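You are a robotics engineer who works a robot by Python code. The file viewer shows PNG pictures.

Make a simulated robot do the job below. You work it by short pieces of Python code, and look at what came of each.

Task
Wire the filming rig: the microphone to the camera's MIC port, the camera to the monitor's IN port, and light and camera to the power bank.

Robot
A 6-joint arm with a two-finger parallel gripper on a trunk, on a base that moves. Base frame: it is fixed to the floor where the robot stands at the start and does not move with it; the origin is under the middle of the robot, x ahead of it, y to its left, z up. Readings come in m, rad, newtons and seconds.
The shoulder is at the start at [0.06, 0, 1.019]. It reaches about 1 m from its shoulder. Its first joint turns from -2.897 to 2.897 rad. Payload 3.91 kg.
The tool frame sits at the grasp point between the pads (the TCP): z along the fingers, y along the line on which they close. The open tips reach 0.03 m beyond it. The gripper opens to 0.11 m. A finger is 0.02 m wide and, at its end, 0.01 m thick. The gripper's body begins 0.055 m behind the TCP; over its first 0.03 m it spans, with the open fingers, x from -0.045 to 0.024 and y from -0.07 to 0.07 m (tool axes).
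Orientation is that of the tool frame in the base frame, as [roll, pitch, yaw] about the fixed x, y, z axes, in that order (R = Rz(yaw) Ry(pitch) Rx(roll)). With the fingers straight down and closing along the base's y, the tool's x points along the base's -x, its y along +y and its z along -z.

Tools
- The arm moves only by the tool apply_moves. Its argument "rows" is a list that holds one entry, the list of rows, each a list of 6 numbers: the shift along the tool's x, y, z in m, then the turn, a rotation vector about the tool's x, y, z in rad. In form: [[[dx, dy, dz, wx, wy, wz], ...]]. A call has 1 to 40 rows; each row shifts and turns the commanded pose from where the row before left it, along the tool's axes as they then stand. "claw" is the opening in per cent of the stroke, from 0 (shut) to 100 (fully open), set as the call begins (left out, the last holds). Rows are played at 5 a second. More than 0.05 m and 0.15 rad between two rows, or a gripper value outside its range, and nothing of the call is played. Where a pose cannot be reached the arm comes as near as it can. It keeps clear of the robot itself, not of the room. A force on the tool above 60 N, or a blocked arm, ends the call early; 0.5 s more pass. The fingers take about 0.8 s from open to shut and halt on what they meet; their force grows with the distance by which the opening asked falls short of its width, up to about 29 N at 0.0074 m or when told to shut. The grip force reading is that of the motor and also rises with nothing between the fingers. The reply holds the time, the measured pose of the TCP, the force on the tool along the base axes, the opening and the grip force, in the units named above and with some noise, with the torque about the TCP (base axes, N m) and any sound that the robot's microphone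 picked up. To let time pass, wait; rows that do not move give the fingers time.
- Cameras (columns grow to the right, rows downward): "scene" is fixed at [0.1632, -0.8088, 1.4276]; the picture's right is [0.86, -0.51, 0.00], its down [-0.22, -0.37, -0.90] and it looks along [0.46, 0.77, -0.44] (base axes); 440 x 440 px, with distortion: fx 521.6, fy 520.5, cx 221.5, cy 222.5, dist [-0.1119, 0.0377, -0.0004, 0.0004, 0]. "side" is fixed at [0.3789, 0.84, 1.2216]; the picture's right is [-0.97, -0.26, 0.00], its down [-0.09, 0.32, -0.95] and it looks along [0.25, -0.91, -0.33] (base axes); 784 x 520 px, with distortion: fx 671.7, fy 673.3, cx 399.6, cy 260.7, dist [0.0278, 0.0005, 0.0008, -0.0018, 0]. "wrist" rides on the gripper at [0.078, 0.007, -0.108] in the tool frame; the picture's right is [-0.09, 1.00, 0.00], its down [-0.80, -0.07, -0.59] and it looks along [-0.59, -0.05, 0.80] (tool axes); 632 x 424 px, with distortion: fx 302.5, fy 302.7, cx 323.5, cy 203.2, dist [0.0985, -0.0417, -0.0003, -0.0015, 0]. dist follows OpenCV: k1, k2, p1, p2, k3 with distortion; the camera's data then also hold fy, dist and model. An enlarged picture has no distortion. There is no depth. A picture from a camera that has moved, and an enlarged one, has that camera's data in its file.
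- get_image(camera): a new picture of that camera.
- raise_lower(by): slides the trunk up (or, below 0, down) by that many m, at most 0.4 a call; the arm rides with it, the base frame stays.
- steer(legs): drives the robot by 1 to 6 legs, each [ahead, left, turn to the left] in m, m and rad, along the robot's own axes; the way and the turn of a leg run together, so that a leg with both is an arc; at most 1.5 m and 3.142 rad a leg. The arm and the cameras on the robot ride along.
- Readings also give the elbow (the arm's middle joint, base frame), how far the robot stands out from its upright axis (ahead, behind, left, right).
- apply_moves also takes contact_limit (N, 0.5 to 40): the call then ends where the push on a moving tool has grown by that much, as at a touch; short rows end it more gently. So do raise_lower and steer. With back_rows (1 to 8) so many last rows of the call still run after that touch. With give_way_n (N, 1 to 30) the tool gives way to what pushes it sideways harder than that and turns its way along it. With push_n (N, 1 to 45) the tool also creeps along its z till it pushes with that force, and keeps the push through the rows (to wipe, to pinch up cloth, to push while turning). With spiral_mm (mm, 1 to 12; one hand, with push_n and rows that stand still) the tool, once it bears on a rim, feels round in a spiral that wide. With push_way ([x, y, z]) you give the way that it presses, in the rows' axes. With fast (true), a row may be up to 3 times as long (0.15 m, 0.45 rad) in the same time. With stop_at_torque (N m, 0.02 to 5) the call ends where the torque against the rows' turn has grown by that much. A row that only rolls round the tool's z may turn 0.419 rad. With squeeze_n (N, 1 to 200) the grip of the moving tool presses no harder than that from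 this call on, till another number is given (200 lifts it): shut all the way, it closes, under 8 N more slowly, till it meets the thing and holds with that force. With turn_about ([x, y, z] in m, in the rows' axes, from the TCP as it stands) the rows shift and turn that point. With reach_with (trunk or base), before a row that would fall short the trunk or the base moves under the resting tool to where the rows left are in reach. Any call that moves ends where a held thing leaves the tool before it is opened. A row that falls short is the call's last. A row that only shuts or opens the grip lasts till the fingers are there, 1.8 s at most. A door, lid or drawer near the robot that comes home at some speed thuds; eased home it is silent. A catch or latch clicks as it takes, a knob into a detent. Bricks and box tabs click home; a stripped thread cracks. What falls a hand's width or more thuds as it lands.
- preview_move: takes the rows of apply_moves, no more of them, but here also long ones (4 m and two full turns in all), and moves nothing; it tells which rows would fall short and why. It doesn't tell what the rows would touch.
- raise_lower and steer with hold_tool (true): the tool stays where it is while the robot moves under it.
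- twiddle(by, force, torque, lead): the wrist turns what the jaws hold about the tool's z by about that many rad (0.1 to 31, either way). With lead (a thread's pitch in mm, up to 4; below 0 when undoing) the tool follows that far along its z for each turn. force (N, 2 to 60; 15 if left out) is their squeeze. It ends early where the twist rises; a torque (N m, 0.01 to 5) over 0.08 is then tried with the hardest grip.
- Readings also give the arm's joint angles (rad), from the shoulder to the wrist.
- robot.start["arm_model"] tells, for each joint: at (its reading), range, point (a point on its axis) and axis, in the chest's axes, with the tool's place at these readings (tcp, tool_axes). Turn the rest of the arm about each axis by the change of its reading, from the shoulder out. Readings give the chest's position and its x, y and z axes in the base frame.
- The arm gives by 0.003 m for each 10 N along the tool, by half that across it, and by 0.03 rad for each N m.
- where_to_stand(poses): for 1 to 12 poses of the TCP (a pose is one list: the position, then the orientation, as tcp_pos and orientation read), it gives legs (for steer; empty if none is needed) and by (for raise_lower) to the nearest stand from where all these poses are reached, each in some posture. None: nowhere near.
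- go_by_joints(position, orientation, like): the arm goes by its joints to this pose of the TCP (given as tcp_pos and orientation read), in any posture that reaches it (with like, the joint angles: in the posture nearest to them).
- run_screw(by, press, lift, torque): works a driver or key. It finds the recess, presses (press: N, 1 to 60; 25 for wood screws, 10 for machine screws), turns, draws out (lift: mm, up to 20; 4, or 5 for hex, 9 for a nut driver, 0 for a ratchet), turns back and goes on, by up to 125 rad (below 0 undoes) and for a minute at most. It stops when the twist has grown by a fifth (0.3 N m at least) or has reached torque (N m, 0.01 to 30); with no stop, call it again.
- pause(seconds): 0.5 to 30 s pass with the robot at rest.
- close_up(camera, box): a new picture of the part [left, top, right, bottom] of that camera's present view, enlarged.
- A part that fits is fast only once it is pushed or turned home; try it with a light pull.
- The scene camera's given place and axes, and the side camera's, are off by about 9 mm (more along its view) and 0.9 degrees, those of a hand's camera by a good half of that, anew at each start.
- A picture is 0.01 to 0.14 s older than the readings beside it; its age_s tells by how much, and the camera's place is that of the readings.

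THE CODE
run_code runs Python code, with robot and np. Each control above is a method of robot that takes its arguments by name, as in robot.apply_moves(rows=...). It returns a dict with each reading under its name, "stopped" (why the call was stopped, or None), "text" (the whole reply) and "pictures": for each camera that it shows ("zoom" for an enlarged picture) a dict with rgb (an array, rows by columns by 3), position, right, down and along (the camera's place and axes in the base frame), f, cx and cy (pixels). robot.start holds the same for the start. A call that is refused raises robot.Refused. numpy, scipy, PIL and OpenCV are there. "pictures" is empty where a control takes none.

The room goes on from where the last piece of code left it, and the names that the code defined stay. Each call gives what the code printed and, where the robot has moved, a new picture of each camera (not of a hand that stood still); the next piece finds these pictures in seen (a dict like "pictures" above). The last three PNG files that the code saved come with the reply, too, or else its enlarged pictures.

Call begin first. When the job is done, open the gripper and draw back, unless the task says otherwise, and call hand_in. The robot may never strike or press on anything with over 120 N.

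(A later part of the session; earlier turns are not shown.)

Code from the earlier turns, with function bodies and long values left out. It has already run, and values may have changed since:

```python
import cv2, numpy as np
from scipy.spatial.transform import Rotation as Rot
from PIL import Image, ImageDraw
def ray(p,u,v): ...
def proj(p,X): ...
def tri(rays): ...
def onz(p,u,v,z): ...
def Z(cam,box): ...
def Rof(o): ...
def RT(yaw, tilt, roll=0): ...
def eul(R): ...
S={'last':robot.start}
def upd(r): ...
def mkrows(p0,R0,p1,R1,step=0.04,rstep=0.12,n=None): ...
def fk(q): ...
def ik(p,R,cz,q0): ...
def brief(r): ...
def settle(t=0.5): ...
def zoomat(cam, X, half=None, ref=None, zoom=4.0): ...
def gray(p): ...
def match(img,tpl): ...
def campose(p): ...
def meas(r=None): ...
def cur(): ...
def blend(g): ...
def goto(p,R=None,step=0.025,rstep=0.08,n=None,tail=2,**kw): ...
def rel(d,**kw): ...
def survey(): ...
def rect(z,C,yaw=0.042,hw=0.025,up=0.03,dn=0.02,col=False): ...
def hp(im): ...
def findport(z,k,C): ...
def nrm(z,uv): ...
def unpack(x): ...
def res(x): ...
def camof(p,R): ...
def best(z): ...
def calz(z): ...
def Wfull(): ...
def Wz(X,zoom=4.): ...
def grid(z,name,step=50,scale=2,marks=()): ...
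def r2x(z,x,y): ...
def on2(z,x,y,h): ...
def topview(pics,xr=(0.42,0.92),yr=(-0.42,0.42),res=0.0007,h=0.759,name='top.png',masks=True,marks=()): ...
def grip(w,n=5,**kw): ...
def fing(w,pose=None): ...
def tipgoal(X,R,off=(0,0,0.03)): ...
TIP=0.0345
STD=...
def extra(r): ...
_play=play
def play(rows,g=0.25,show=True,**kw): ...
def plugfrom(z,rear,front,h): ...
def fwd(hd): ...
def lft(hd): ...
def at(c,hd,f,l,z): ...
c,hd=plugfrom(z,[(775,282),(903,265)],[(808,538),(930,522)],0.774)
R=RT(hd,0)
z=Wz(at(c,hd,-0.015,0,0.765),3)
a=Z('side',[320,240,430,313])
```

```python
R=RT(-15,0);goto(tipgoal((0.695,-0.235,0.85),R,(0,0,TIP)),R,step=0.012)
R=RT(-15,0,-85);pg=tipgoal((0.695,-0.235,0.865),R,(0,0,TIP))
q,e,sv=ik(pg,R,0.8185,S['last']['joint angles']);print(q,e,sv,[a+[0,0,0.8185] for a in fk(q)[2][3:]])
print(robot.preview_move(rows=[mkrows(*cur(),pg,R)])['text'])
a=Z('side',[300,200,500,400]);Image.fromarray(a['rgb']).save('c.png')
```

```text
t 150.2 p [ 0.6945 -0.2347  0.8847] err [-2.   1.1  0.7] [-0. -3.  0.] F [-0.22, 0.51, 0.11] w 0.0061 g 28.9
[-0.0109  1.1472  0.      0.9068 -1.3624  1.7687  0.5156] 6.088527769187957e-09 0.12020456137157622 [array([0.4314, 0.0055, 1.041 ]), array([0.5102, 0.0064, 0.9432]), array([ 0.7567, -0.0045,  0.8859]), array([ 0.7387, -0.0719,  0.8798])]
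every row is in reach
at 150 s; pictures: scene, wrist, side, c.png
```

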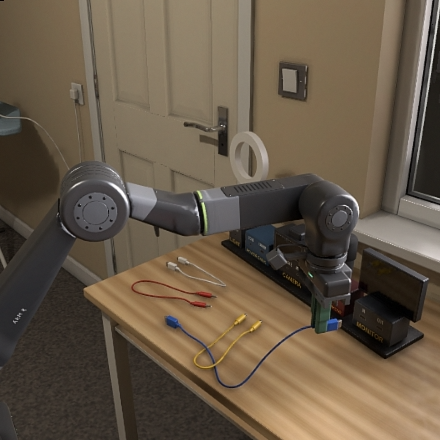

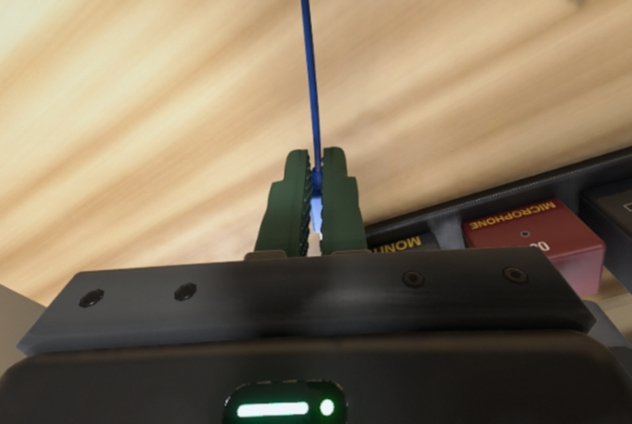

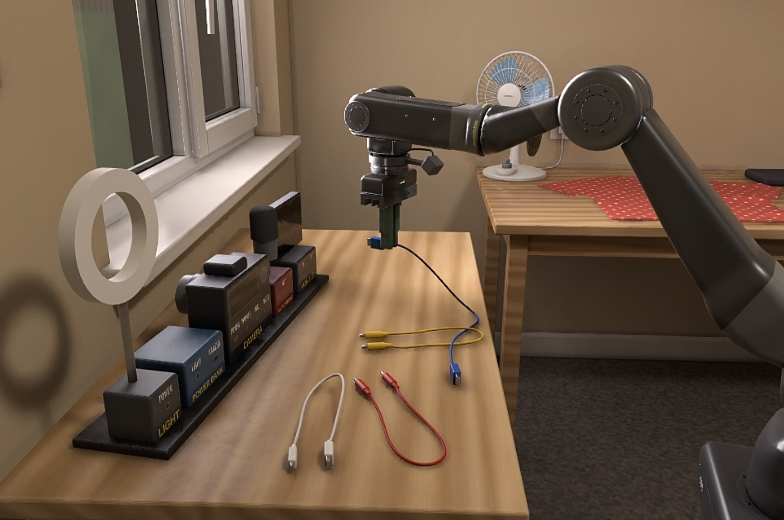

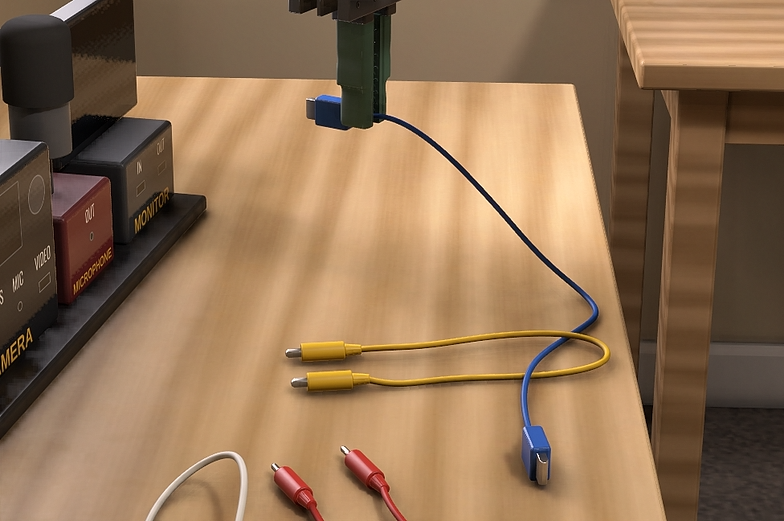

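```python
def gotip(X,R,off=None,step=0.012,rstep=0.06,tail=2,**kw):
    # move a point fixed in the tool (default: fingertips) along a straight line while turning
    off=np.array((0,0,TIP) if off is None else off,float)
    p0,R0=cur();X0=p0+R0@off;X=np.array(X,float)
    rv=Rot.from_matrix(R0.T@R).as_rotvec()
    n=max(1,int(np.ceil(max(np.linalg.norm(X-X0)/step,np.linalg.norm(rv)/rstep))))
    rows=[];pp,RR=p0,R0
    for i in range(1,n+1):
        Ri=R0@Rot.from_rotvec(rv*i/n).as_matrix();pi=X0+(X-X0)*i/n-Ri@off
        rows.append([float(a) for a in list(RR.T@(pi-pp))+list(rv/n)]);pp,RR=pi,Ri
    while len(rows)+tail>40:
        r=play(rows[:30],**kw);rows=rows[30:]
        if r['stopped']: return r
    return play(rows+[[0.]*6]*tail,**kw)
gotip((0.70,-0.235,0.855),RT(10,0))
R=RT(10,0,-85);pg=tipgoal((0.70,-0.235,0.865),R,(0,0,TIP))
q,e,sv=ik(pg,R,0.8185,S['last']['joint angles']);print(q,e,sv,[a+[0,0,0.8185] for a in fk(q)[2][3:]])
if e<1e-4 and fk(q)[2][5][0]<0.7:
    gotip((0.70,-0.235,0.865),R)
a=Z('scene',[150,260,350,440]);b=Z('side',[380,300,530,400])
```

```text
t 152.4 p [ 0.7002 -0.2354  0.8899] err [ 0.7 -1.6  1.4] [-4.  2. -1.] F [-0.22, -0.1, -0.08] w 0.0061 g 29.4
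[ 0.0082  0.9413  0.      1.3503 -1.6249  1.3753  0.7181] 1.9545654344110457e-08 0.14086277292002822 [array([ 0.3781, -0.001 ,  1.1122]), array([ 0.4317, -0.0015,  0.9986]), array([ 0.6586, -0.    ,  0.8859]), array([ 0.6707, -0.0687,  0.8798])]
t 158.1 p [ 0.6944 -0.201   0.8683] err [1.6 0.6 1.2] [-3. -1.  0.] F [0.11, 0.16, -0.21] w 0.0057 g 28.8
at 158 s; pictures: scene, wrist, side, 297_zoom.png, 298_zoom.png
```

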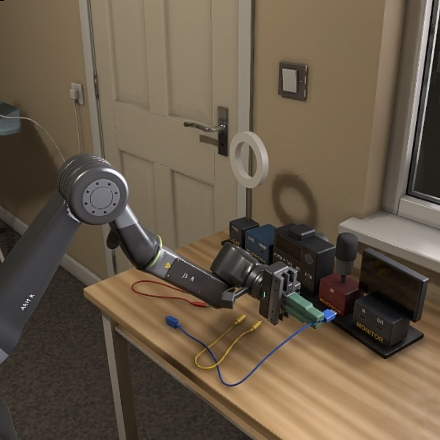

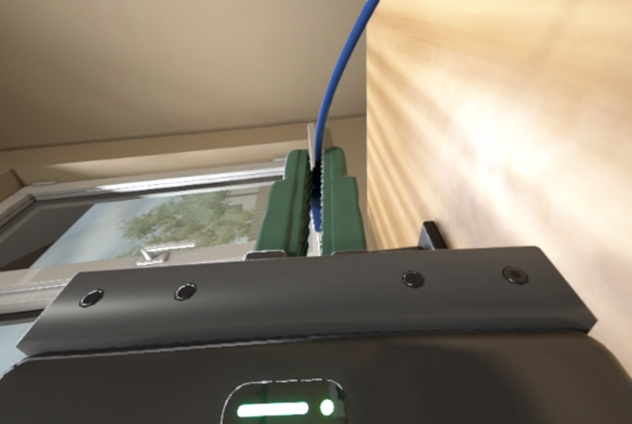

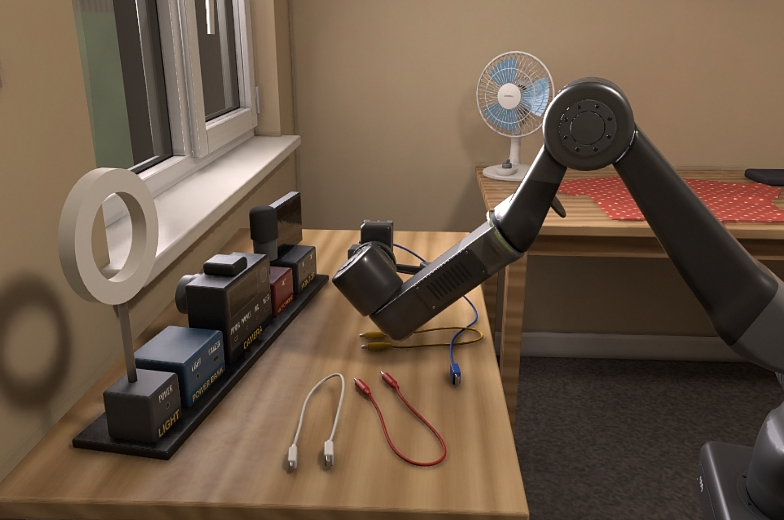

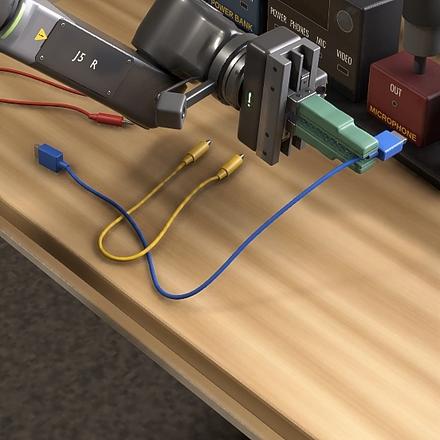

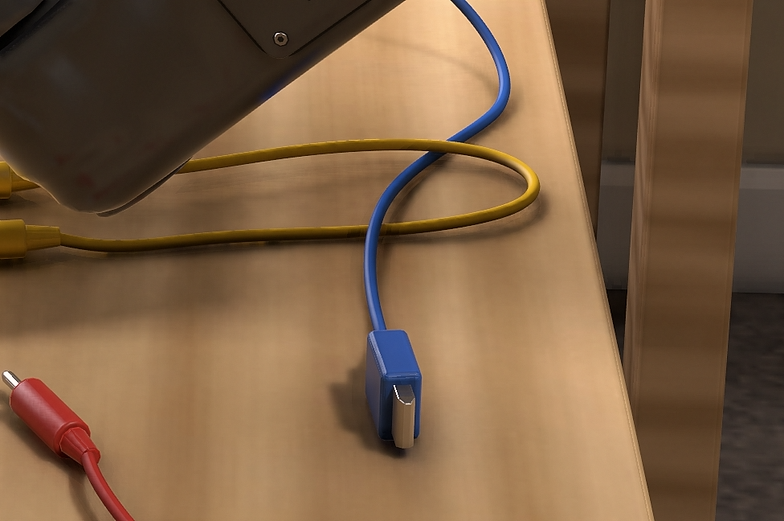

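```python
X=np.array([0.70,-0.27,0.0])
gotip((0.70,-0.27,0.81),RT(-10,0,-42))
gotip((0.70,-0.27,0.772),RT(-10,0,-42),step=0.006)
grip(0,n=3,squeeze_n=3)
def sidez(X,zoom=7,name=None,cam='side'):
    z=zoomat(cam,np.array(X,float)+FOFF[cam],ref=robot.start['pictures'][cam],zoom=zoom)
    if name: Image.fromarray(z['rgb']).save(name)
    return z
FOFF={'side':np.array([0.003,-0.018,-0.003]),'scene':np.array([0.003,-0.018,-0.003])}
ims=[sidez((0.71,-0.265,0.77),5,cam='scene')['rgb']]
for ph,y in [(-42,-0.264),(-30,-0.258),(-15,-0.252),(0,-0.246)]:
    gotip((0.70,y,0.7555+0.0135*np.sin(np.radians(-ph))+0.001),RT(-10,0,ph),step=0.0015,rstep=0.03)
    ims.append(sidez((0.71,y,0.77),5,cam='scene')['rgb'])
Image.fromarray(np.hstack(ims[:3])).save('a.png');Image.fromarray(np.hstack(ims[3:])).save('b.png')
sidez((0.71,-0.25,0.77),name='c.png')
```

```text
t 161.4 p [ 0.704  -0.2472  0.8356] err [ 0.1  0.4 -0.2] [-2.  2.  4.] F [0.06, 0.42, -0.27] w 0.0057 g 29.7
t 163.3 p [ 0.7036 -0.2475  0.7979] err [-1.6 -1.   0.9] [-2.  2.  4.] F [-0.4, 0.22, -0.05] w 0.0057 g 28.5
t 164.0 p [ 0.7036 -0.2477  0.7978] err [-0.4 -1.6 -0.2] [-2.  2.  3.] F [0.09, 0.27, 0.08] w 0.0068 g 5.6
t 165.9 p [ 0.7036 -0.2415  0.7911] err [-1.5 -0.9 -0.2] [-5.  3. -3.] F [0.82, -2.3, 1.95] w 0.0069 g 3.3
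t 168.0 p [ 0.703  -0.2407  0.7932] err [0.  1.2 0.5] [-1.  1. -1.] F [-0.44, 0.09, 2.39] w 0.0069 g 3.4
t 170.5 p [ 0.7015 -0.2432  0.7933] err [-0.2  0.   0.1] [ 2.  2. -1.] F [-0.11, 0.25, 0.52] w 0.0073 g 3.3
t 172.8 p [ 0.7    -0.2461  0.7911] err [ 0.  -0.3  0.4] [-3. -4. -0.] F [-0.14, 0.25, 1.09] w 0.0073 g 3.8
at 173 s; pictures: scene, wrist, side, a.png, b.png, c.png
```

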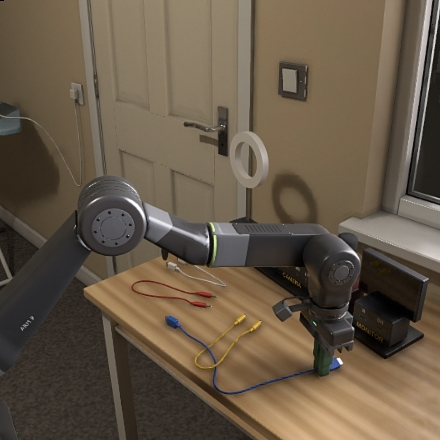

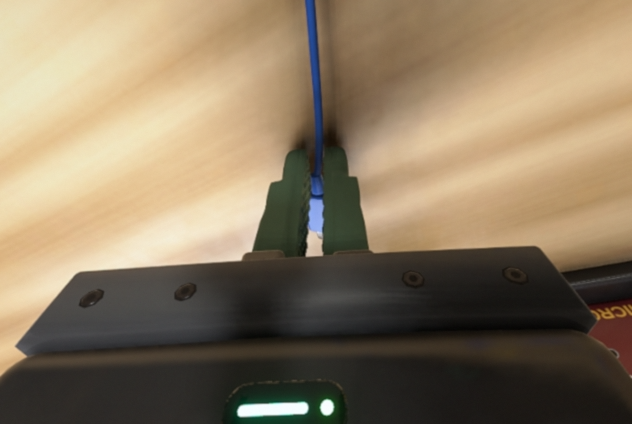

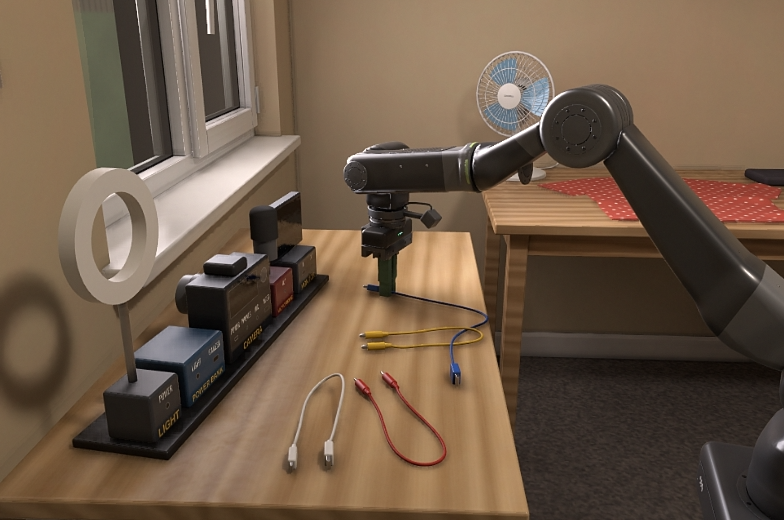

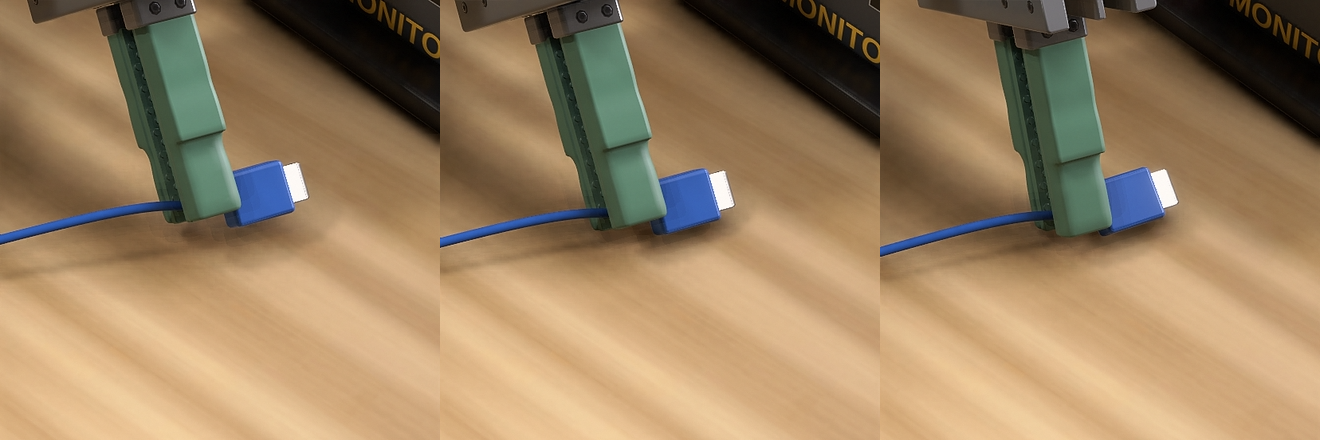

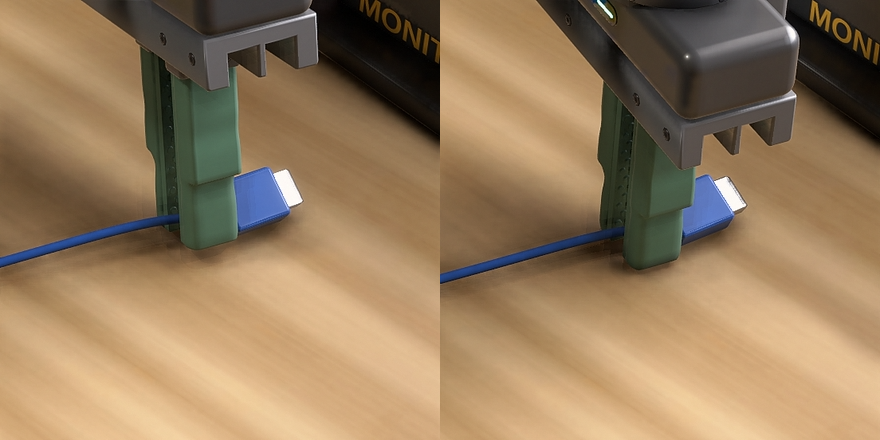

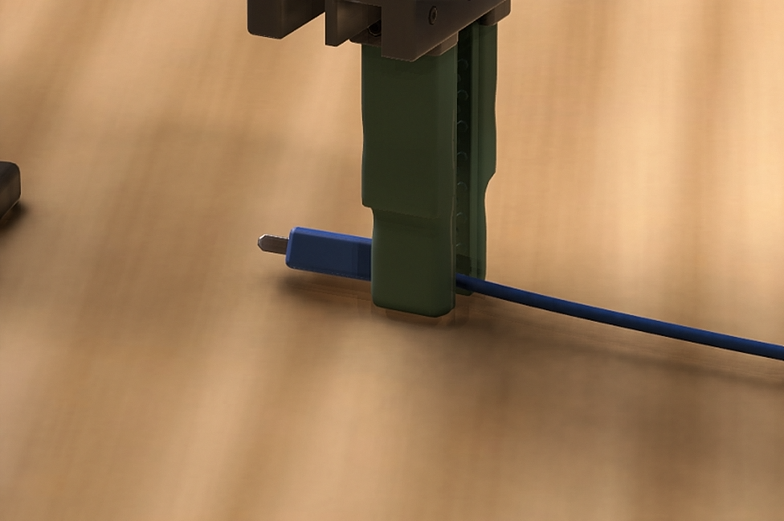

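```python
grip(0.02,n=6)
settle(2)
a=sidez((0.71,-0.25,0.77),name='a.png')
gotip((0.70,-0.246,0.80),RT(-10,0))
z=Wz((0.72,-0.25,0.76),3);grid(z,'b.png')
```

```text
t 174.6 p [ 0.7    -0.2461  0.7911] err [ 0.  -0.3  0.4] [-2. -2. -0.] F [0.03, -0.04, 0.39] w 0.0202 g 0.1
t 177.9 p [ 0.6997 -0.2456  0.834 ] err [-1.   1.5 -1.9] [-3. -3. -0.] F [0.03, -0.07, 0.05] w 0.0202 g 0.0
at 178 s; pictures: scene, wrist, side, a.png, b.png
```

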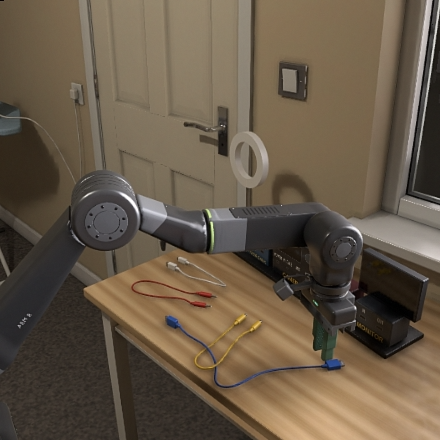

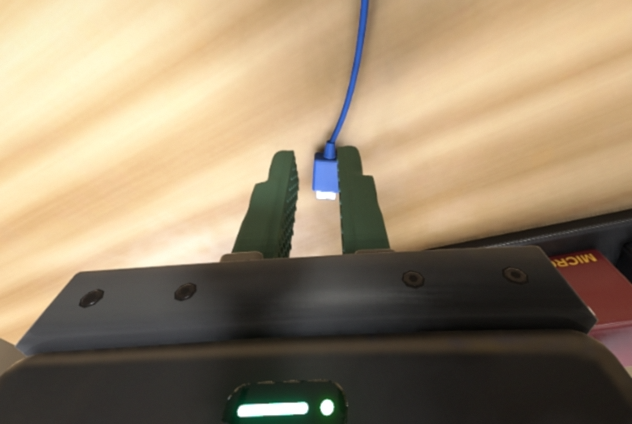

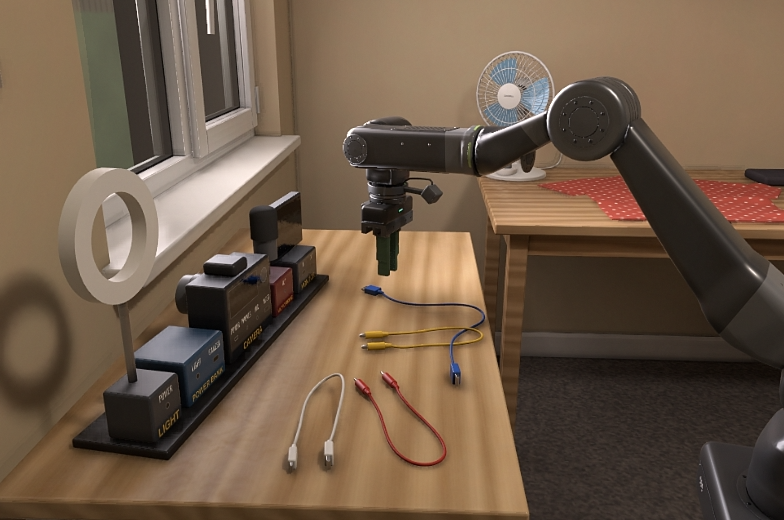

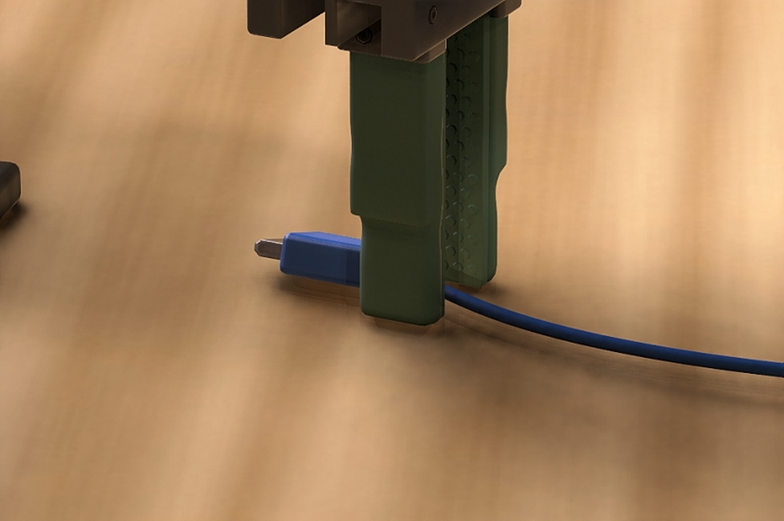

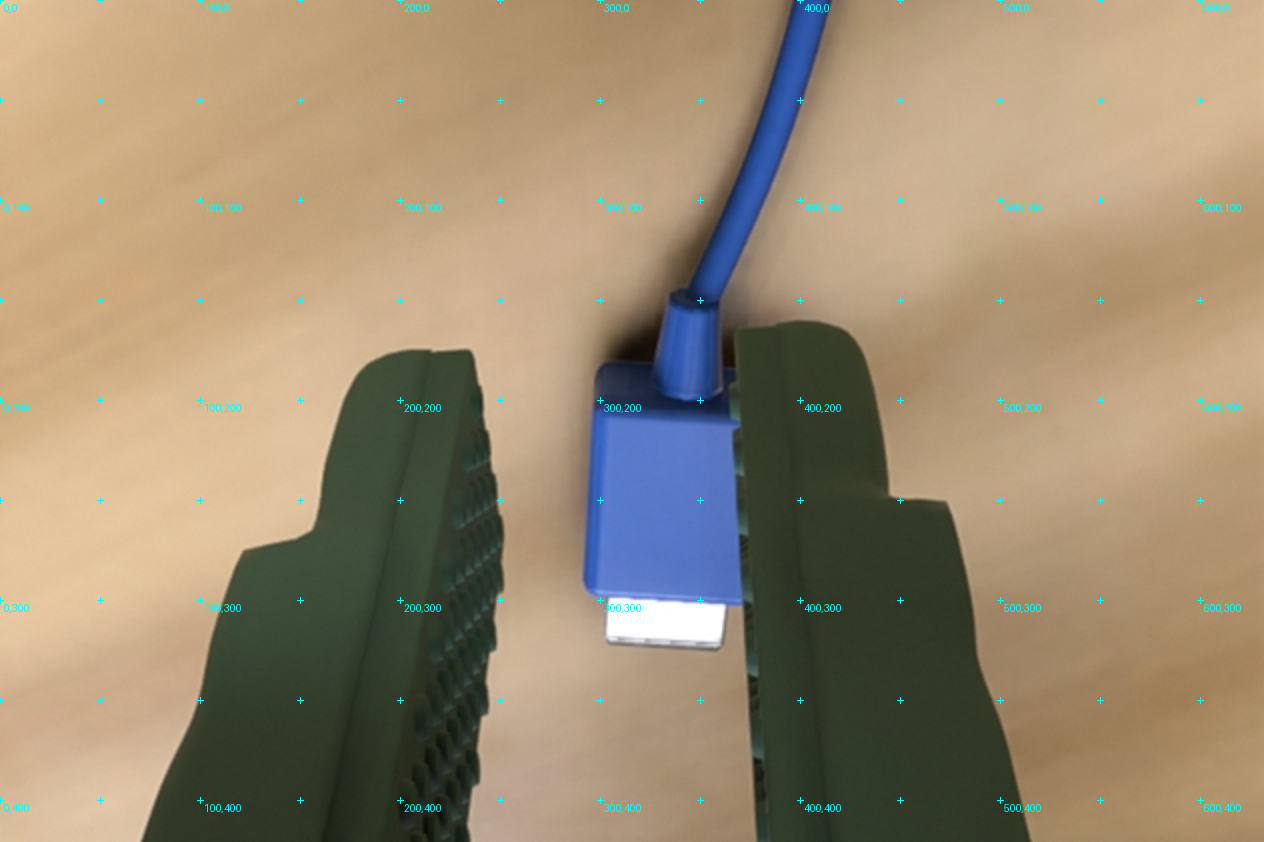

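```python
from scipy.optimize import minimize
DIM={'red':dict(L=.026,w=.011,t=.011,rnd=True,pin=(.014,.0035,.0035),boot=(.0105,.008,.0055)),
     'yellow':dict(L=.026,w=.011,t=.011,rnd=True,pin=(.010,.0055,.0055),boot=(.0105,.008,.0055)),
     'blue':dict(L=.026,w=.020,t=.011,rnd=False,pin=(.010,.014,.0045),boot=(.0105,.0085,.0062)),
     'wA':dict(L=.026,w=.016,t=.009,rnd=False,pin=(.012,.012,.0045),boot=(.008,.007,.005)),
     'wC':dict(L=.026,w=.012,t=.007,rnd=False,pin=(.007,.0083,.0026),boot=(.008,.0055,.0045))}
def ring(x,a,b,rnd,r=0.0012):
    if rnd:
        t=np.linspace(0,2*np.pi,20,endpoint=False);return np.c_[np.full(20,x),a/2*np.cos(t),b/2*np.sin(t)]
    t=np.linspace(0,np.pi/2,4);o=[]
    for sy,sz in((1,1),(-1,1),(-1,-1),(1,-1)): o.append(np.c_[np.full(4,x),sy*(a/2-r+r*np.cos(t)),sz*(b/2-r+r*np.sin(t))])
    return np.vstack(o)
def parts(kind):
    D=DIM[kind];L=D['L'];e=0.0008   # origin: middle of the body, x forward, y wide, z thin
    body=np.vstack([ring(s*L/2,D['w']-2*e,D['t']-2*e,D['rnd'],0.0005) for s in(1,-1)]+[ring(s*(L/2-e),D['w'],D['t'],D['rnd']) for s in(1,-1)])
    bl,b0,b1=D['boot'];boot=np.vstack([ring(-L/2,b0,b0,True),ring(-L/2-bl,b1,b1,True)])
    pl,pw,pt=D['pin'];pin=np.vstack([ring(L/2,pw,pt,D['rnd'],0.0001),ring(L/2+pl-0.0015,pw,pt,D['rnd'],0.0001),ring(L/2+pl,pw-0.002,max(pt-0.002,0.001),D['rnd'],0.0001)])
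    return body,boot,pin
def Rplug(hd,pitch=0,roll=0): return (Rot.from_euler('z',hd,degrees=True)*Rot.from_euler('y',-pitch,degrees=True)*Rot.from_euler('x',roll,degrees=True)).as_matrix()
def cmask(z,kind):
    im=cv2.GaussianBlur(np.ascontiguousarray(z['rgb']),(0,0),0.8);hsv=cv2.cvtColor(im,cv2.COLOR_RGB2HSV).astype(int);H,Sa,V=hsv[...,0],hsv[...,1],hsv[...,2]
    if kind=='red': m=((H<7)|(H>170))&(Sa>140)
    elif kind=='yellow': m=(H>=18)&(H<=33)&(Sa>160)
    elif kind=='blue': m=(H>100)&(H<128)&(Sa>75)
    else: m=(Sa<WS[0])&(V>WS[1])
    s=np.where(m,1.,-1.).astype(np.float32)
    s[(H>45)&(H<98)&(Sa>35)]=0
    return s
WS=[60,90]
def hulls(z,kind,c,Rp): return [cv2.convexHull(proj(z,c+a@Rp.T).astype(np.float32))[:,0] for a in parts(kind)]
def fitplug(zs,kind,x0,free=(0,1,3),frame=None):
    # x: centre xyz, heading, pitch, roll (deg); frame='tool': given relative to each picture's tool pose
    ss=[cmask(z,kind) for z in zs];x0=np.array(x0,float);sc=np.array([.001,.001,.001,3,3,5])[list(free)]
    def pose(x,z):
        c,Rp=x[:3],Rplug(*x[3:])
        if frame=='tool':
            p,R=z['tcp'];B=R@np.diag([-1.,1,-1]);return p+B@c,B@Rp
        return c,Rp
    def cost(u,SS):
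        x=x0.copy();x[list(free)]+=u*sc;t=0
        for z,s in zip(zs,SS):
            M=np.zeros(s.shape,np.uint8)
            for h in hulls(z,kind,*pose(x,z))[:2]: cv2.fillConvexPoly(M,np.round(h*16).astype(np.int32),255,cv2.LINE_AA,4)
            t-=float((M*s).sum())/(M.sum()+1.)
        return t/len(zs)
    u=np.zeros(len(free))
    for sg,st in((12,4.),(4,1.5),(0.8,0.5)):
        SS=[cv2.GaussianBlur(s,(0,0),sg) for s in ss]
        o=minimize(cost,u,args=(SS,),method='Nelder-Mead',options=dict(initial_simplex=np.vstack([u,u+st*np.eye(len(u))]),xatol=0.03,fatol=1e-4,maxfev=150*len(u)));u=o.x
    x=x0.copy();x[list(free)]+=u*sc
    for z in zs: z.setdefault('ov',[]).extend(hulls(z,kind,*pose(x,z)))
    print(kind,x,'score',round(-o.fun,2));return x
def show(zs,name='a.png'):
    ims=[]
    for z in zs:
        im=np.ascontiguousarray(z['rgb']).copy()
        for h in z.get('ov',[]): cv2.polylines(im,[np.round(h*16).astype(np.int32)],True,(0,255,0),1,cv2.LINE_AA,4)
        ims.append(im)
    H=max(a.shape[0] for a in ims)
    Image.fromarray(np.hstack([np.pad(a,((0,H-a.shape[0]),(0,0),(0,0))) for a in ims])).save(name)
gotip((0.69,-0.2,0.83),RT(0,0),step=0.03)
gotip((0.68,-0.05,0.82),RT(20,0),step=0.03,claw=60)
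z=Wz((0.665,-0.05,0.76),3)
y1=fitplug([z],'yellow',(0.653,-0.034,0.7605,20,0,0));y2=fitplug([z],'yellow',(0.669,-0.070,0.7605,20,0,0))
show([z])
```

```text
t 179.0 p [ 0.6901 -0.2005  0.8643] err [ 0.5 -1.8 -0.7] [-3. -2. -6.] F [-0.04, 0.15, -0.04] w 0.0202 g 0.2
t 181.3 p [ 0.6804 -0.0506  0.8541] err [ 1.4 -2.4 -1.4] [-1.  1. -4.] F [0.13, 0.27, -0.01] w 0.0664 g 0.1
yellow [ 0.6556 -0.0317  0.7605 23.6546  0.      0.    ] score 0.69
yellow [ 0.6711 -0.0688  0.7605 23.8749  0.      0.    ] score 0.68
at 181 s; pictures: scene, wrist, side, a.png
```

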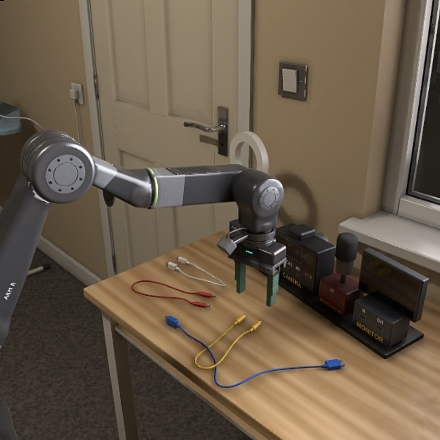

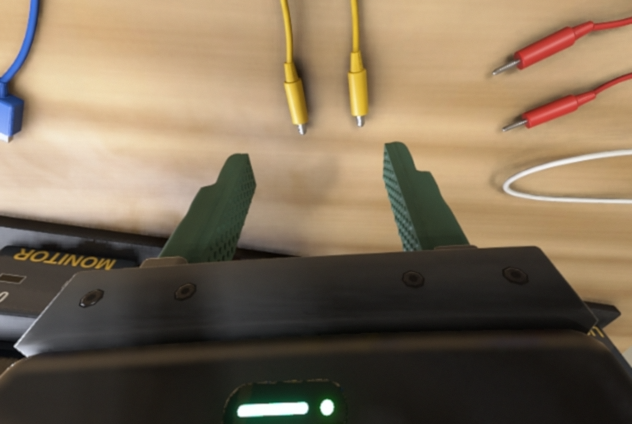

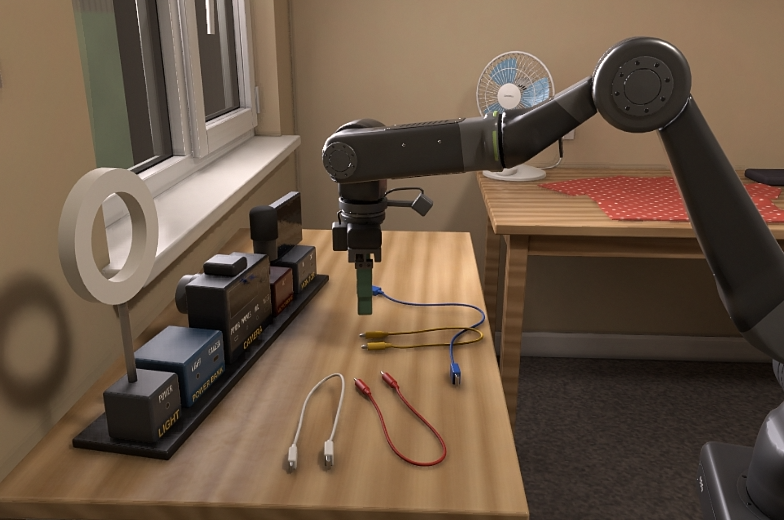

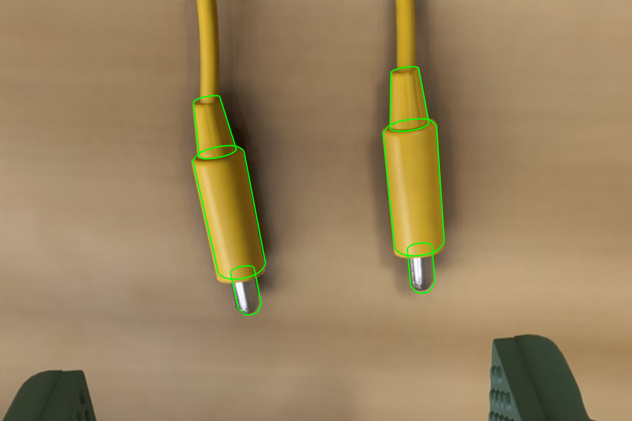

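```python
ZT=0.7555
def pick0(x,w=0.024,f=0.0,h=0.002,sq=15,hover=0.04):
    hd=x[3];R=RT(hd,0)
    gotip(at(x,hd,f,0,ZT+hover),R,step=0.025,rstep=0.1,claw=w/0.11*100,show=False)
    gotip(at(x,hd,f,0,ZT+h),R,step=0.006)
    return grip(0,n=6,squeeze_n=sq)
def place0(xy,hd,w=0.022,h=0.002,up=0.05):
    R=RT(hd,0)
    gotip((xy[0],xy[1],ZT+h+0.0008),R,step=0.006)
    grip(w,n=4,show=False)
    rel((0,0,up),step=0.012)
pick0(y2)
gotip((0.673,-0.075,0.785),RT(22,0),step=0.008)
gotip((0.68,-0.13,0.785),RT(3,0))
gotip((0.672,-0.185,0.78),RT(-15,0))
place0((0.672,-0.185),-15)
gotip((0.60,-0.02,0.85),RT(60,0),step=0.03,rstep=0.1)
gotip((0.525,0.03,0.82),RT(112,0),step=0.03,rstep=0.1,claw=40)
z=Wz((0.523,0.03,0.765),3)
b2=fitplug([z],'blue',(0.521,0.028,0.7655,110,0,90));show([z])
```

```text
t 185.2 p [ 0.671  -0.0688  0.7918] err [-0.4 -0.  -1. ] [4. 3. 5.] F [-0.08, -0.41, -0.28] w 0.0229 g 0.1
t 187.6 p [ 0.6709 -0.0687  0.7917] err [-0.7  0.5 -0.4] [-2. -4. -4.] F [0.06, -0.09, 0.82] w 0.0099 g 14.5
t 188.9 p [ 0.6729 -0.0749  0.8195] err [-0.4  0.5  0.1] [-3. -1.  4.] F [-0.37, -0.27, 0.15] w 0.0099 g 15.0
t 190.6 p [ 0.6799 -0.1303  0.8196] err [-0.3 -1.1  0.2] [ 0.  2. -1.] F [0.02, 0.24, 0.23] w 0.0099 g 14.7
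t 192.3 p [ 0.6726 -0.185   0.8147] err [2.4 0.  0.6] [ 0. -2. -1.] F [-0.2, -0.03, 0.02] w 0.0099 g 14.4
t 193.6 p [ 0.672  -0.1845  0.7929] err [-0.1  2.1  0.3] [ 0. -2.  1.] F [-0.27, -0.18, -0.52] w 0.0099 g 15.3
t 196.5 p [ 0.672  -0.1846  0.843 ] err [ 0.6 -0.8  0.1] [ 1.  0. -1.] F [-0.29, 0.56, -0.01] w 0.0218 g 0.0
t 200.1 p [ 0.6005 -0.0198  0.8848] err [1.9 0.7 1. ] [-2.  0. -4.] F [-0.03, 0.27, 0.05] w 0.0218 g 0.1
t 202.6 p [0.5249 0.0306 0.8546] err [-0.4  2.6  0.2] [ 2. -2. -0.] F [-0.33, 0.02, -0.56] w 0.0437 g 0.1
blue [  0.5224   0.0268   0.7655 109.6117   0.      90.    ] score 0.86
at 203 s; pictures: scene, wrist, side, a.png
```

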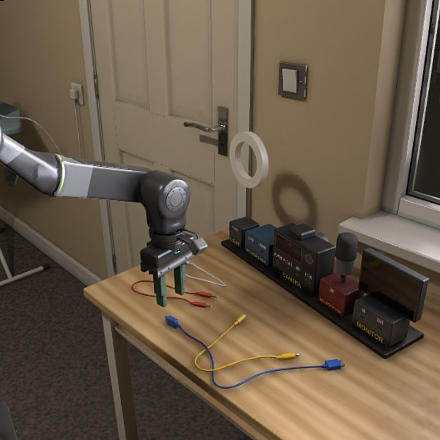

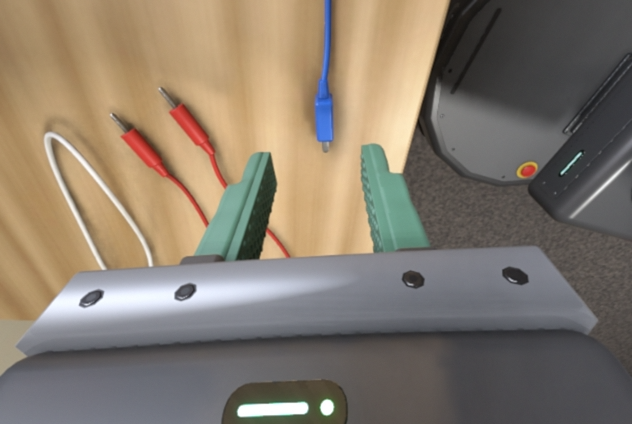

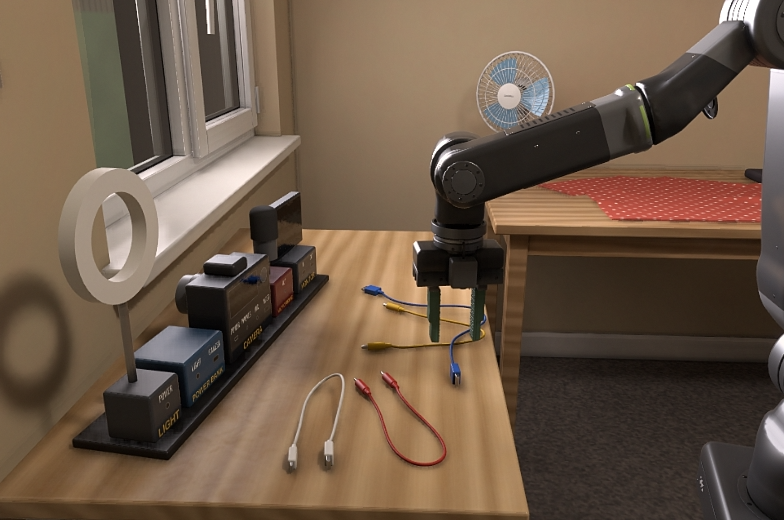

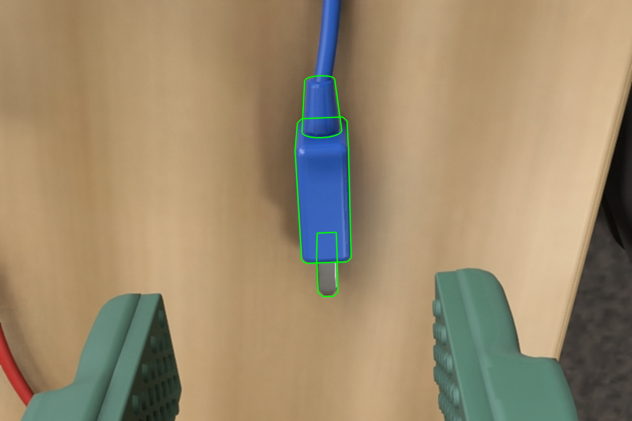

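```python
pick0(b2,h=0.006)
gotip((0.53,0.025,0.80),RT(105,0),step=0.008)
gotip((0.605,0.005,0.805),RT(68,0))
gotip((0.675,-0.05,0.805),RT(35,0))
gotip((0.71,-0.115,0.79),RT(8,0))
place0((0.712,-0.118),8,h=0.006)
gotip((0.66,-0.14,0.90),RT(0,-12),step=0.03)
topview([Wfull()],xr=(0.45,0.85),yr=(-0.35,0.15),res=0.0008,name='a.png')
```

```text
t 205.4 p [0.5223 0.0267 0.796 ] err [-0.6 -0.4 -0.2] [1. 4. 6.] F [0.37, 0.08, -0.11] w 0.0239 g 0.0
t 207.8 p [0.5222 0.0267 0.796 ] err [-0.3 -0.1  0. ] [-4. -3. -5.] F [0.35, 0.19, 1.11] w 0.0099 g 16.4
t 209.3 p [0.5301 0.025  0.8352] err [0.4 0.  2.8] [-2.  1.  3.] F [-0.23, 0.24, 0.02] w 0.0099 g 16.2
t 212.0 p [0.6048 0.0053 0.8391] err [-0.6  1.3 -1.5] [-2. -1. -6.] F [-0.03, 0.05, -0.45] w 0.0099 g 16.3
t 214.5 p [ 0.6748 -0.0506  0.8398] err [-0.9 -2.4  1.1] [-2.  1.  3.] F [0.09, -0.52, 0.22] w 0.0099 g 16.4
t 216.6 p [ 0.71   -0.1152  0.8246] err [ 0.1 -1.   0.4] [-4. -1.  2.] F [0.39, -0.29, 0.33] w 0.01 g 16.0
t 218.1 p [ 0.7124 -0.1178  0.7967] err [ 1.6  0.7 -0.5] [-4. -1.  2.] F [-0.25, -0.01, 0.84] w 0.0099 g 16.1
t 221.1 p [ 0.7129 -0.1183  0.8464] err [ 2.3 -1.7 -1. ] [ 5. -6. -0.] F [-0.14, -0.09, 0.04] w 0.0224 g 0.0
t 222.6 p [ 0.6673 -0.1399  0.9338] err [0.4 0.6 0.2] [ 3.  4. -1.] F [-0.08, -0.09, 0.54] w 0.0224 g 0.0
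at 223 s; pictures: scene, wrist, side, a.png
```

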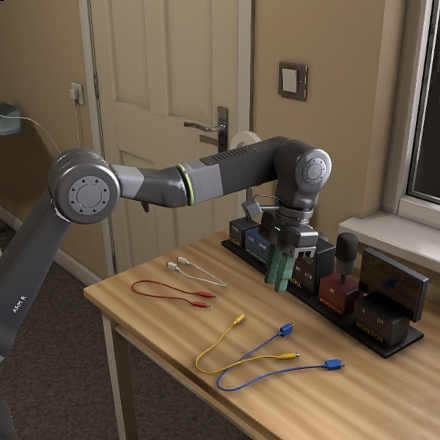

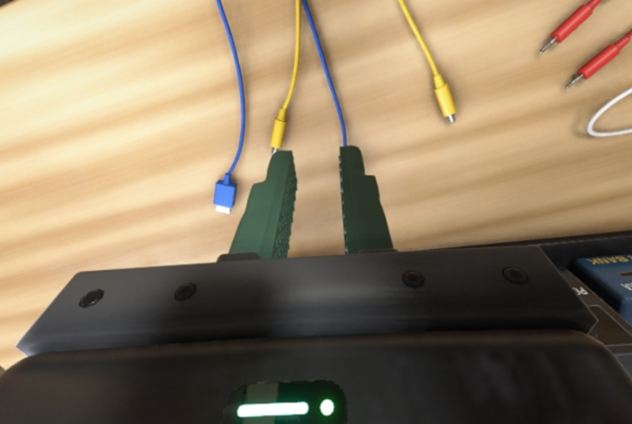

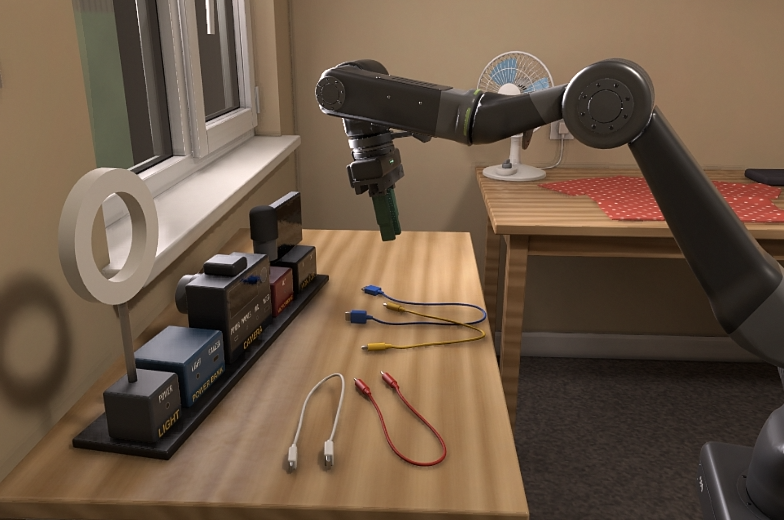

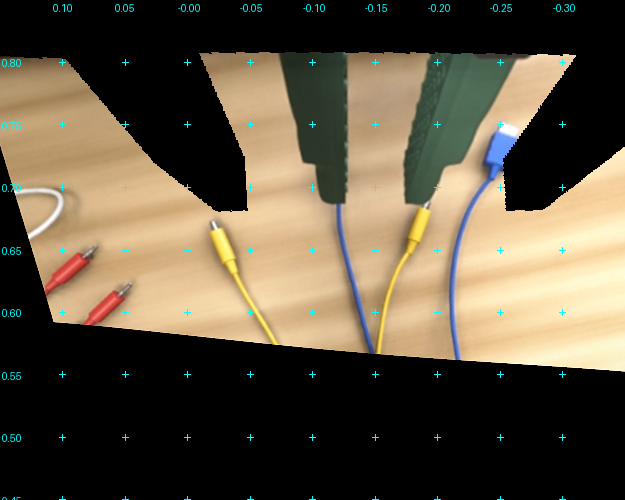

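```python
def look(xy,hd,kind,z0=None,roll=0,free=(0,1,3),hover=0.06,w=0.044,zoom=3,name='a.png'):
    D=DIM[kind]
    if z0 is None: z0=ZT+(D['w'] if abs(roll)>45 else D['t'])/2
    gotip(at(xy,hd,0.003,0,ZT+hover),RT(hd,0),step=0.03,rstep=0.1,claw=w/0.11*100,show=False)
    z=Wz((xy[0],xy[1],z0),zoom);S['z']=z
    x=fitplug([z],kind,(xy[0],xy[1],z0,hd,0,roll),free=free)
    if name: show([z],name)
    return x
y2=look((0.672,-0.185),-15,'yellow')
pick0(y2)
gotip((0.672,-0.18,0.83),RT(-10,0),step=0.01)
gotip((0.70,-0.07,0.83),RT(20,0))
gotip((0.752,0.035,0.79),RT(58,0))
place0((0.752,0.035),58)
y1=look((0.656,-0.032),25,'yellow',name='b.png')
```

```text
yellow [  0.6703  -0.1837   0.761  -20.3234   0.       0.    ] score 0.91
t 227.1 p [ 0.67   -0.1842  0.7922] err [-1.  -1.8  0.7] [-2.  2. -5.] F [-0.19, 0.06, -0.17] w 0.0242 g 0.1
t 229.3 p [ 0.6699 -0.1843  0.7922] err [-0.8 -1.   0.6] [-1.  3.  6.] F [0.06, -0.04, 0.12] w 0.01 g 14.0
t 231.4 p [ 0.6718 -0.1802  0.8643] err [-0.8 -0.9 -0.7] [ 1.  2. -2.] F [0.11, 0.11, 0.11] w 0.01 g 14.3
t 233.9 p [ 0.6996 -0.0701  0.8644] err [-1.7 -0.5 -0.5] [ 1.  1. -4.] F [0.19, 0.13, 0.0] w 0.01 g 13.7
t 236.9 p [0.7522 0.035  0.8246] err [0.7 0.2 0.4] [ 3.  3. -4.] F [0.06, -0.17, -0.07] w 0.01 g 14.0
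t 238.6 p [0.752  0.0357 0.793 ] err [0.1 2.7 0.6] [ 3.  3. -4.] F [0.07, 0.29, -0.21] w 0.01 g 14.2
t 241.7 p [0.752  0.0358 0.8431] err [ 0.  -0.1  0.3] [1. 2. 7.] F [-0.03, 0.07, 0.24] w 0.0222 g 0.0
yellow [ 0.6261  0.0349  0.761  22.5544  0.      0.    ] score 1.0
at 244 s; pictures: scene, wrist, side, a.png, b.png
```

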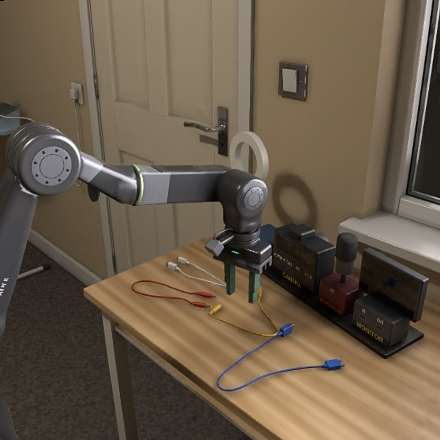

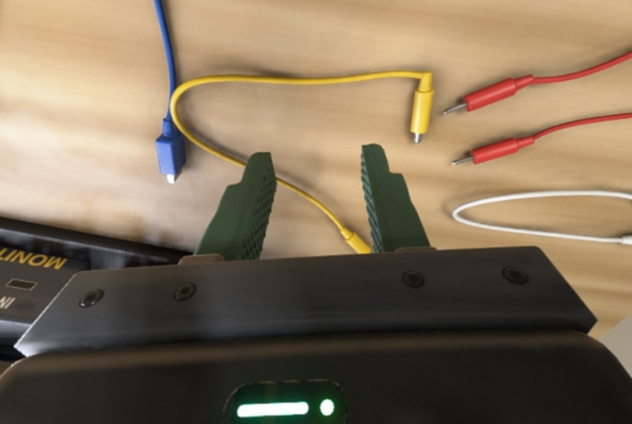

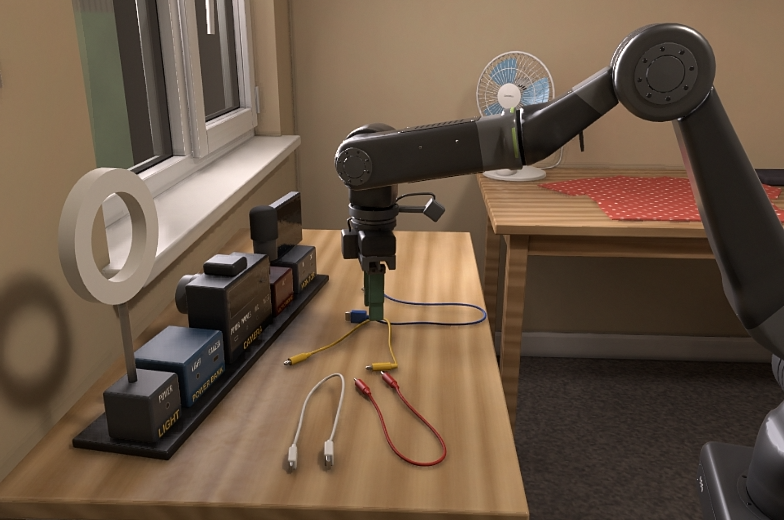

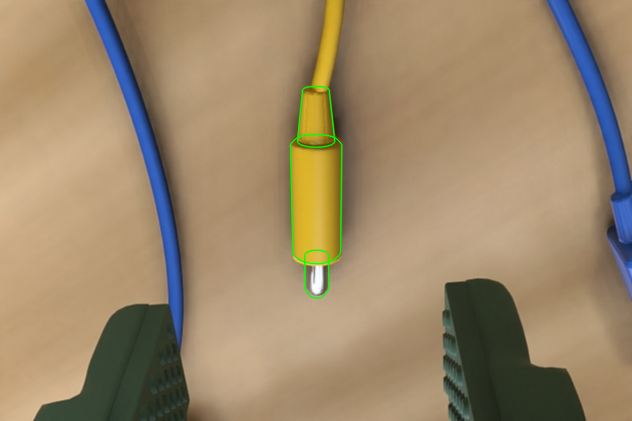

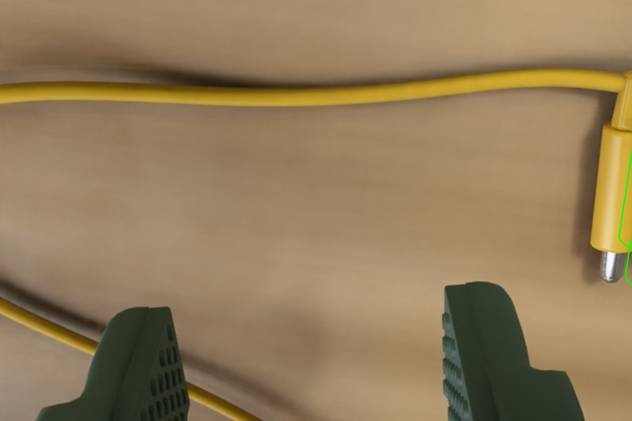

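```python
y1=look((0.634,0.022),18,'yellow',name=None);z=S['z']
r2=fitplug([z],'red',(0.607,0.061,0.761,-48,0,0));show([z])
topview([z],xr=(0.58,0.68),yr=(-0.03,0.09),res=0.0002,name='b.png',h=0.761)
```

```text
yellow [ 0.6289  0.0277  0.761  24.5354  0.      0.    ] score 0.54
red [  0.6066   0.0615   0.761  -47.3514   0.       0.    ] score 0.9
at 244 s; pictures: scene, wrist, side, a.png, b.png
```

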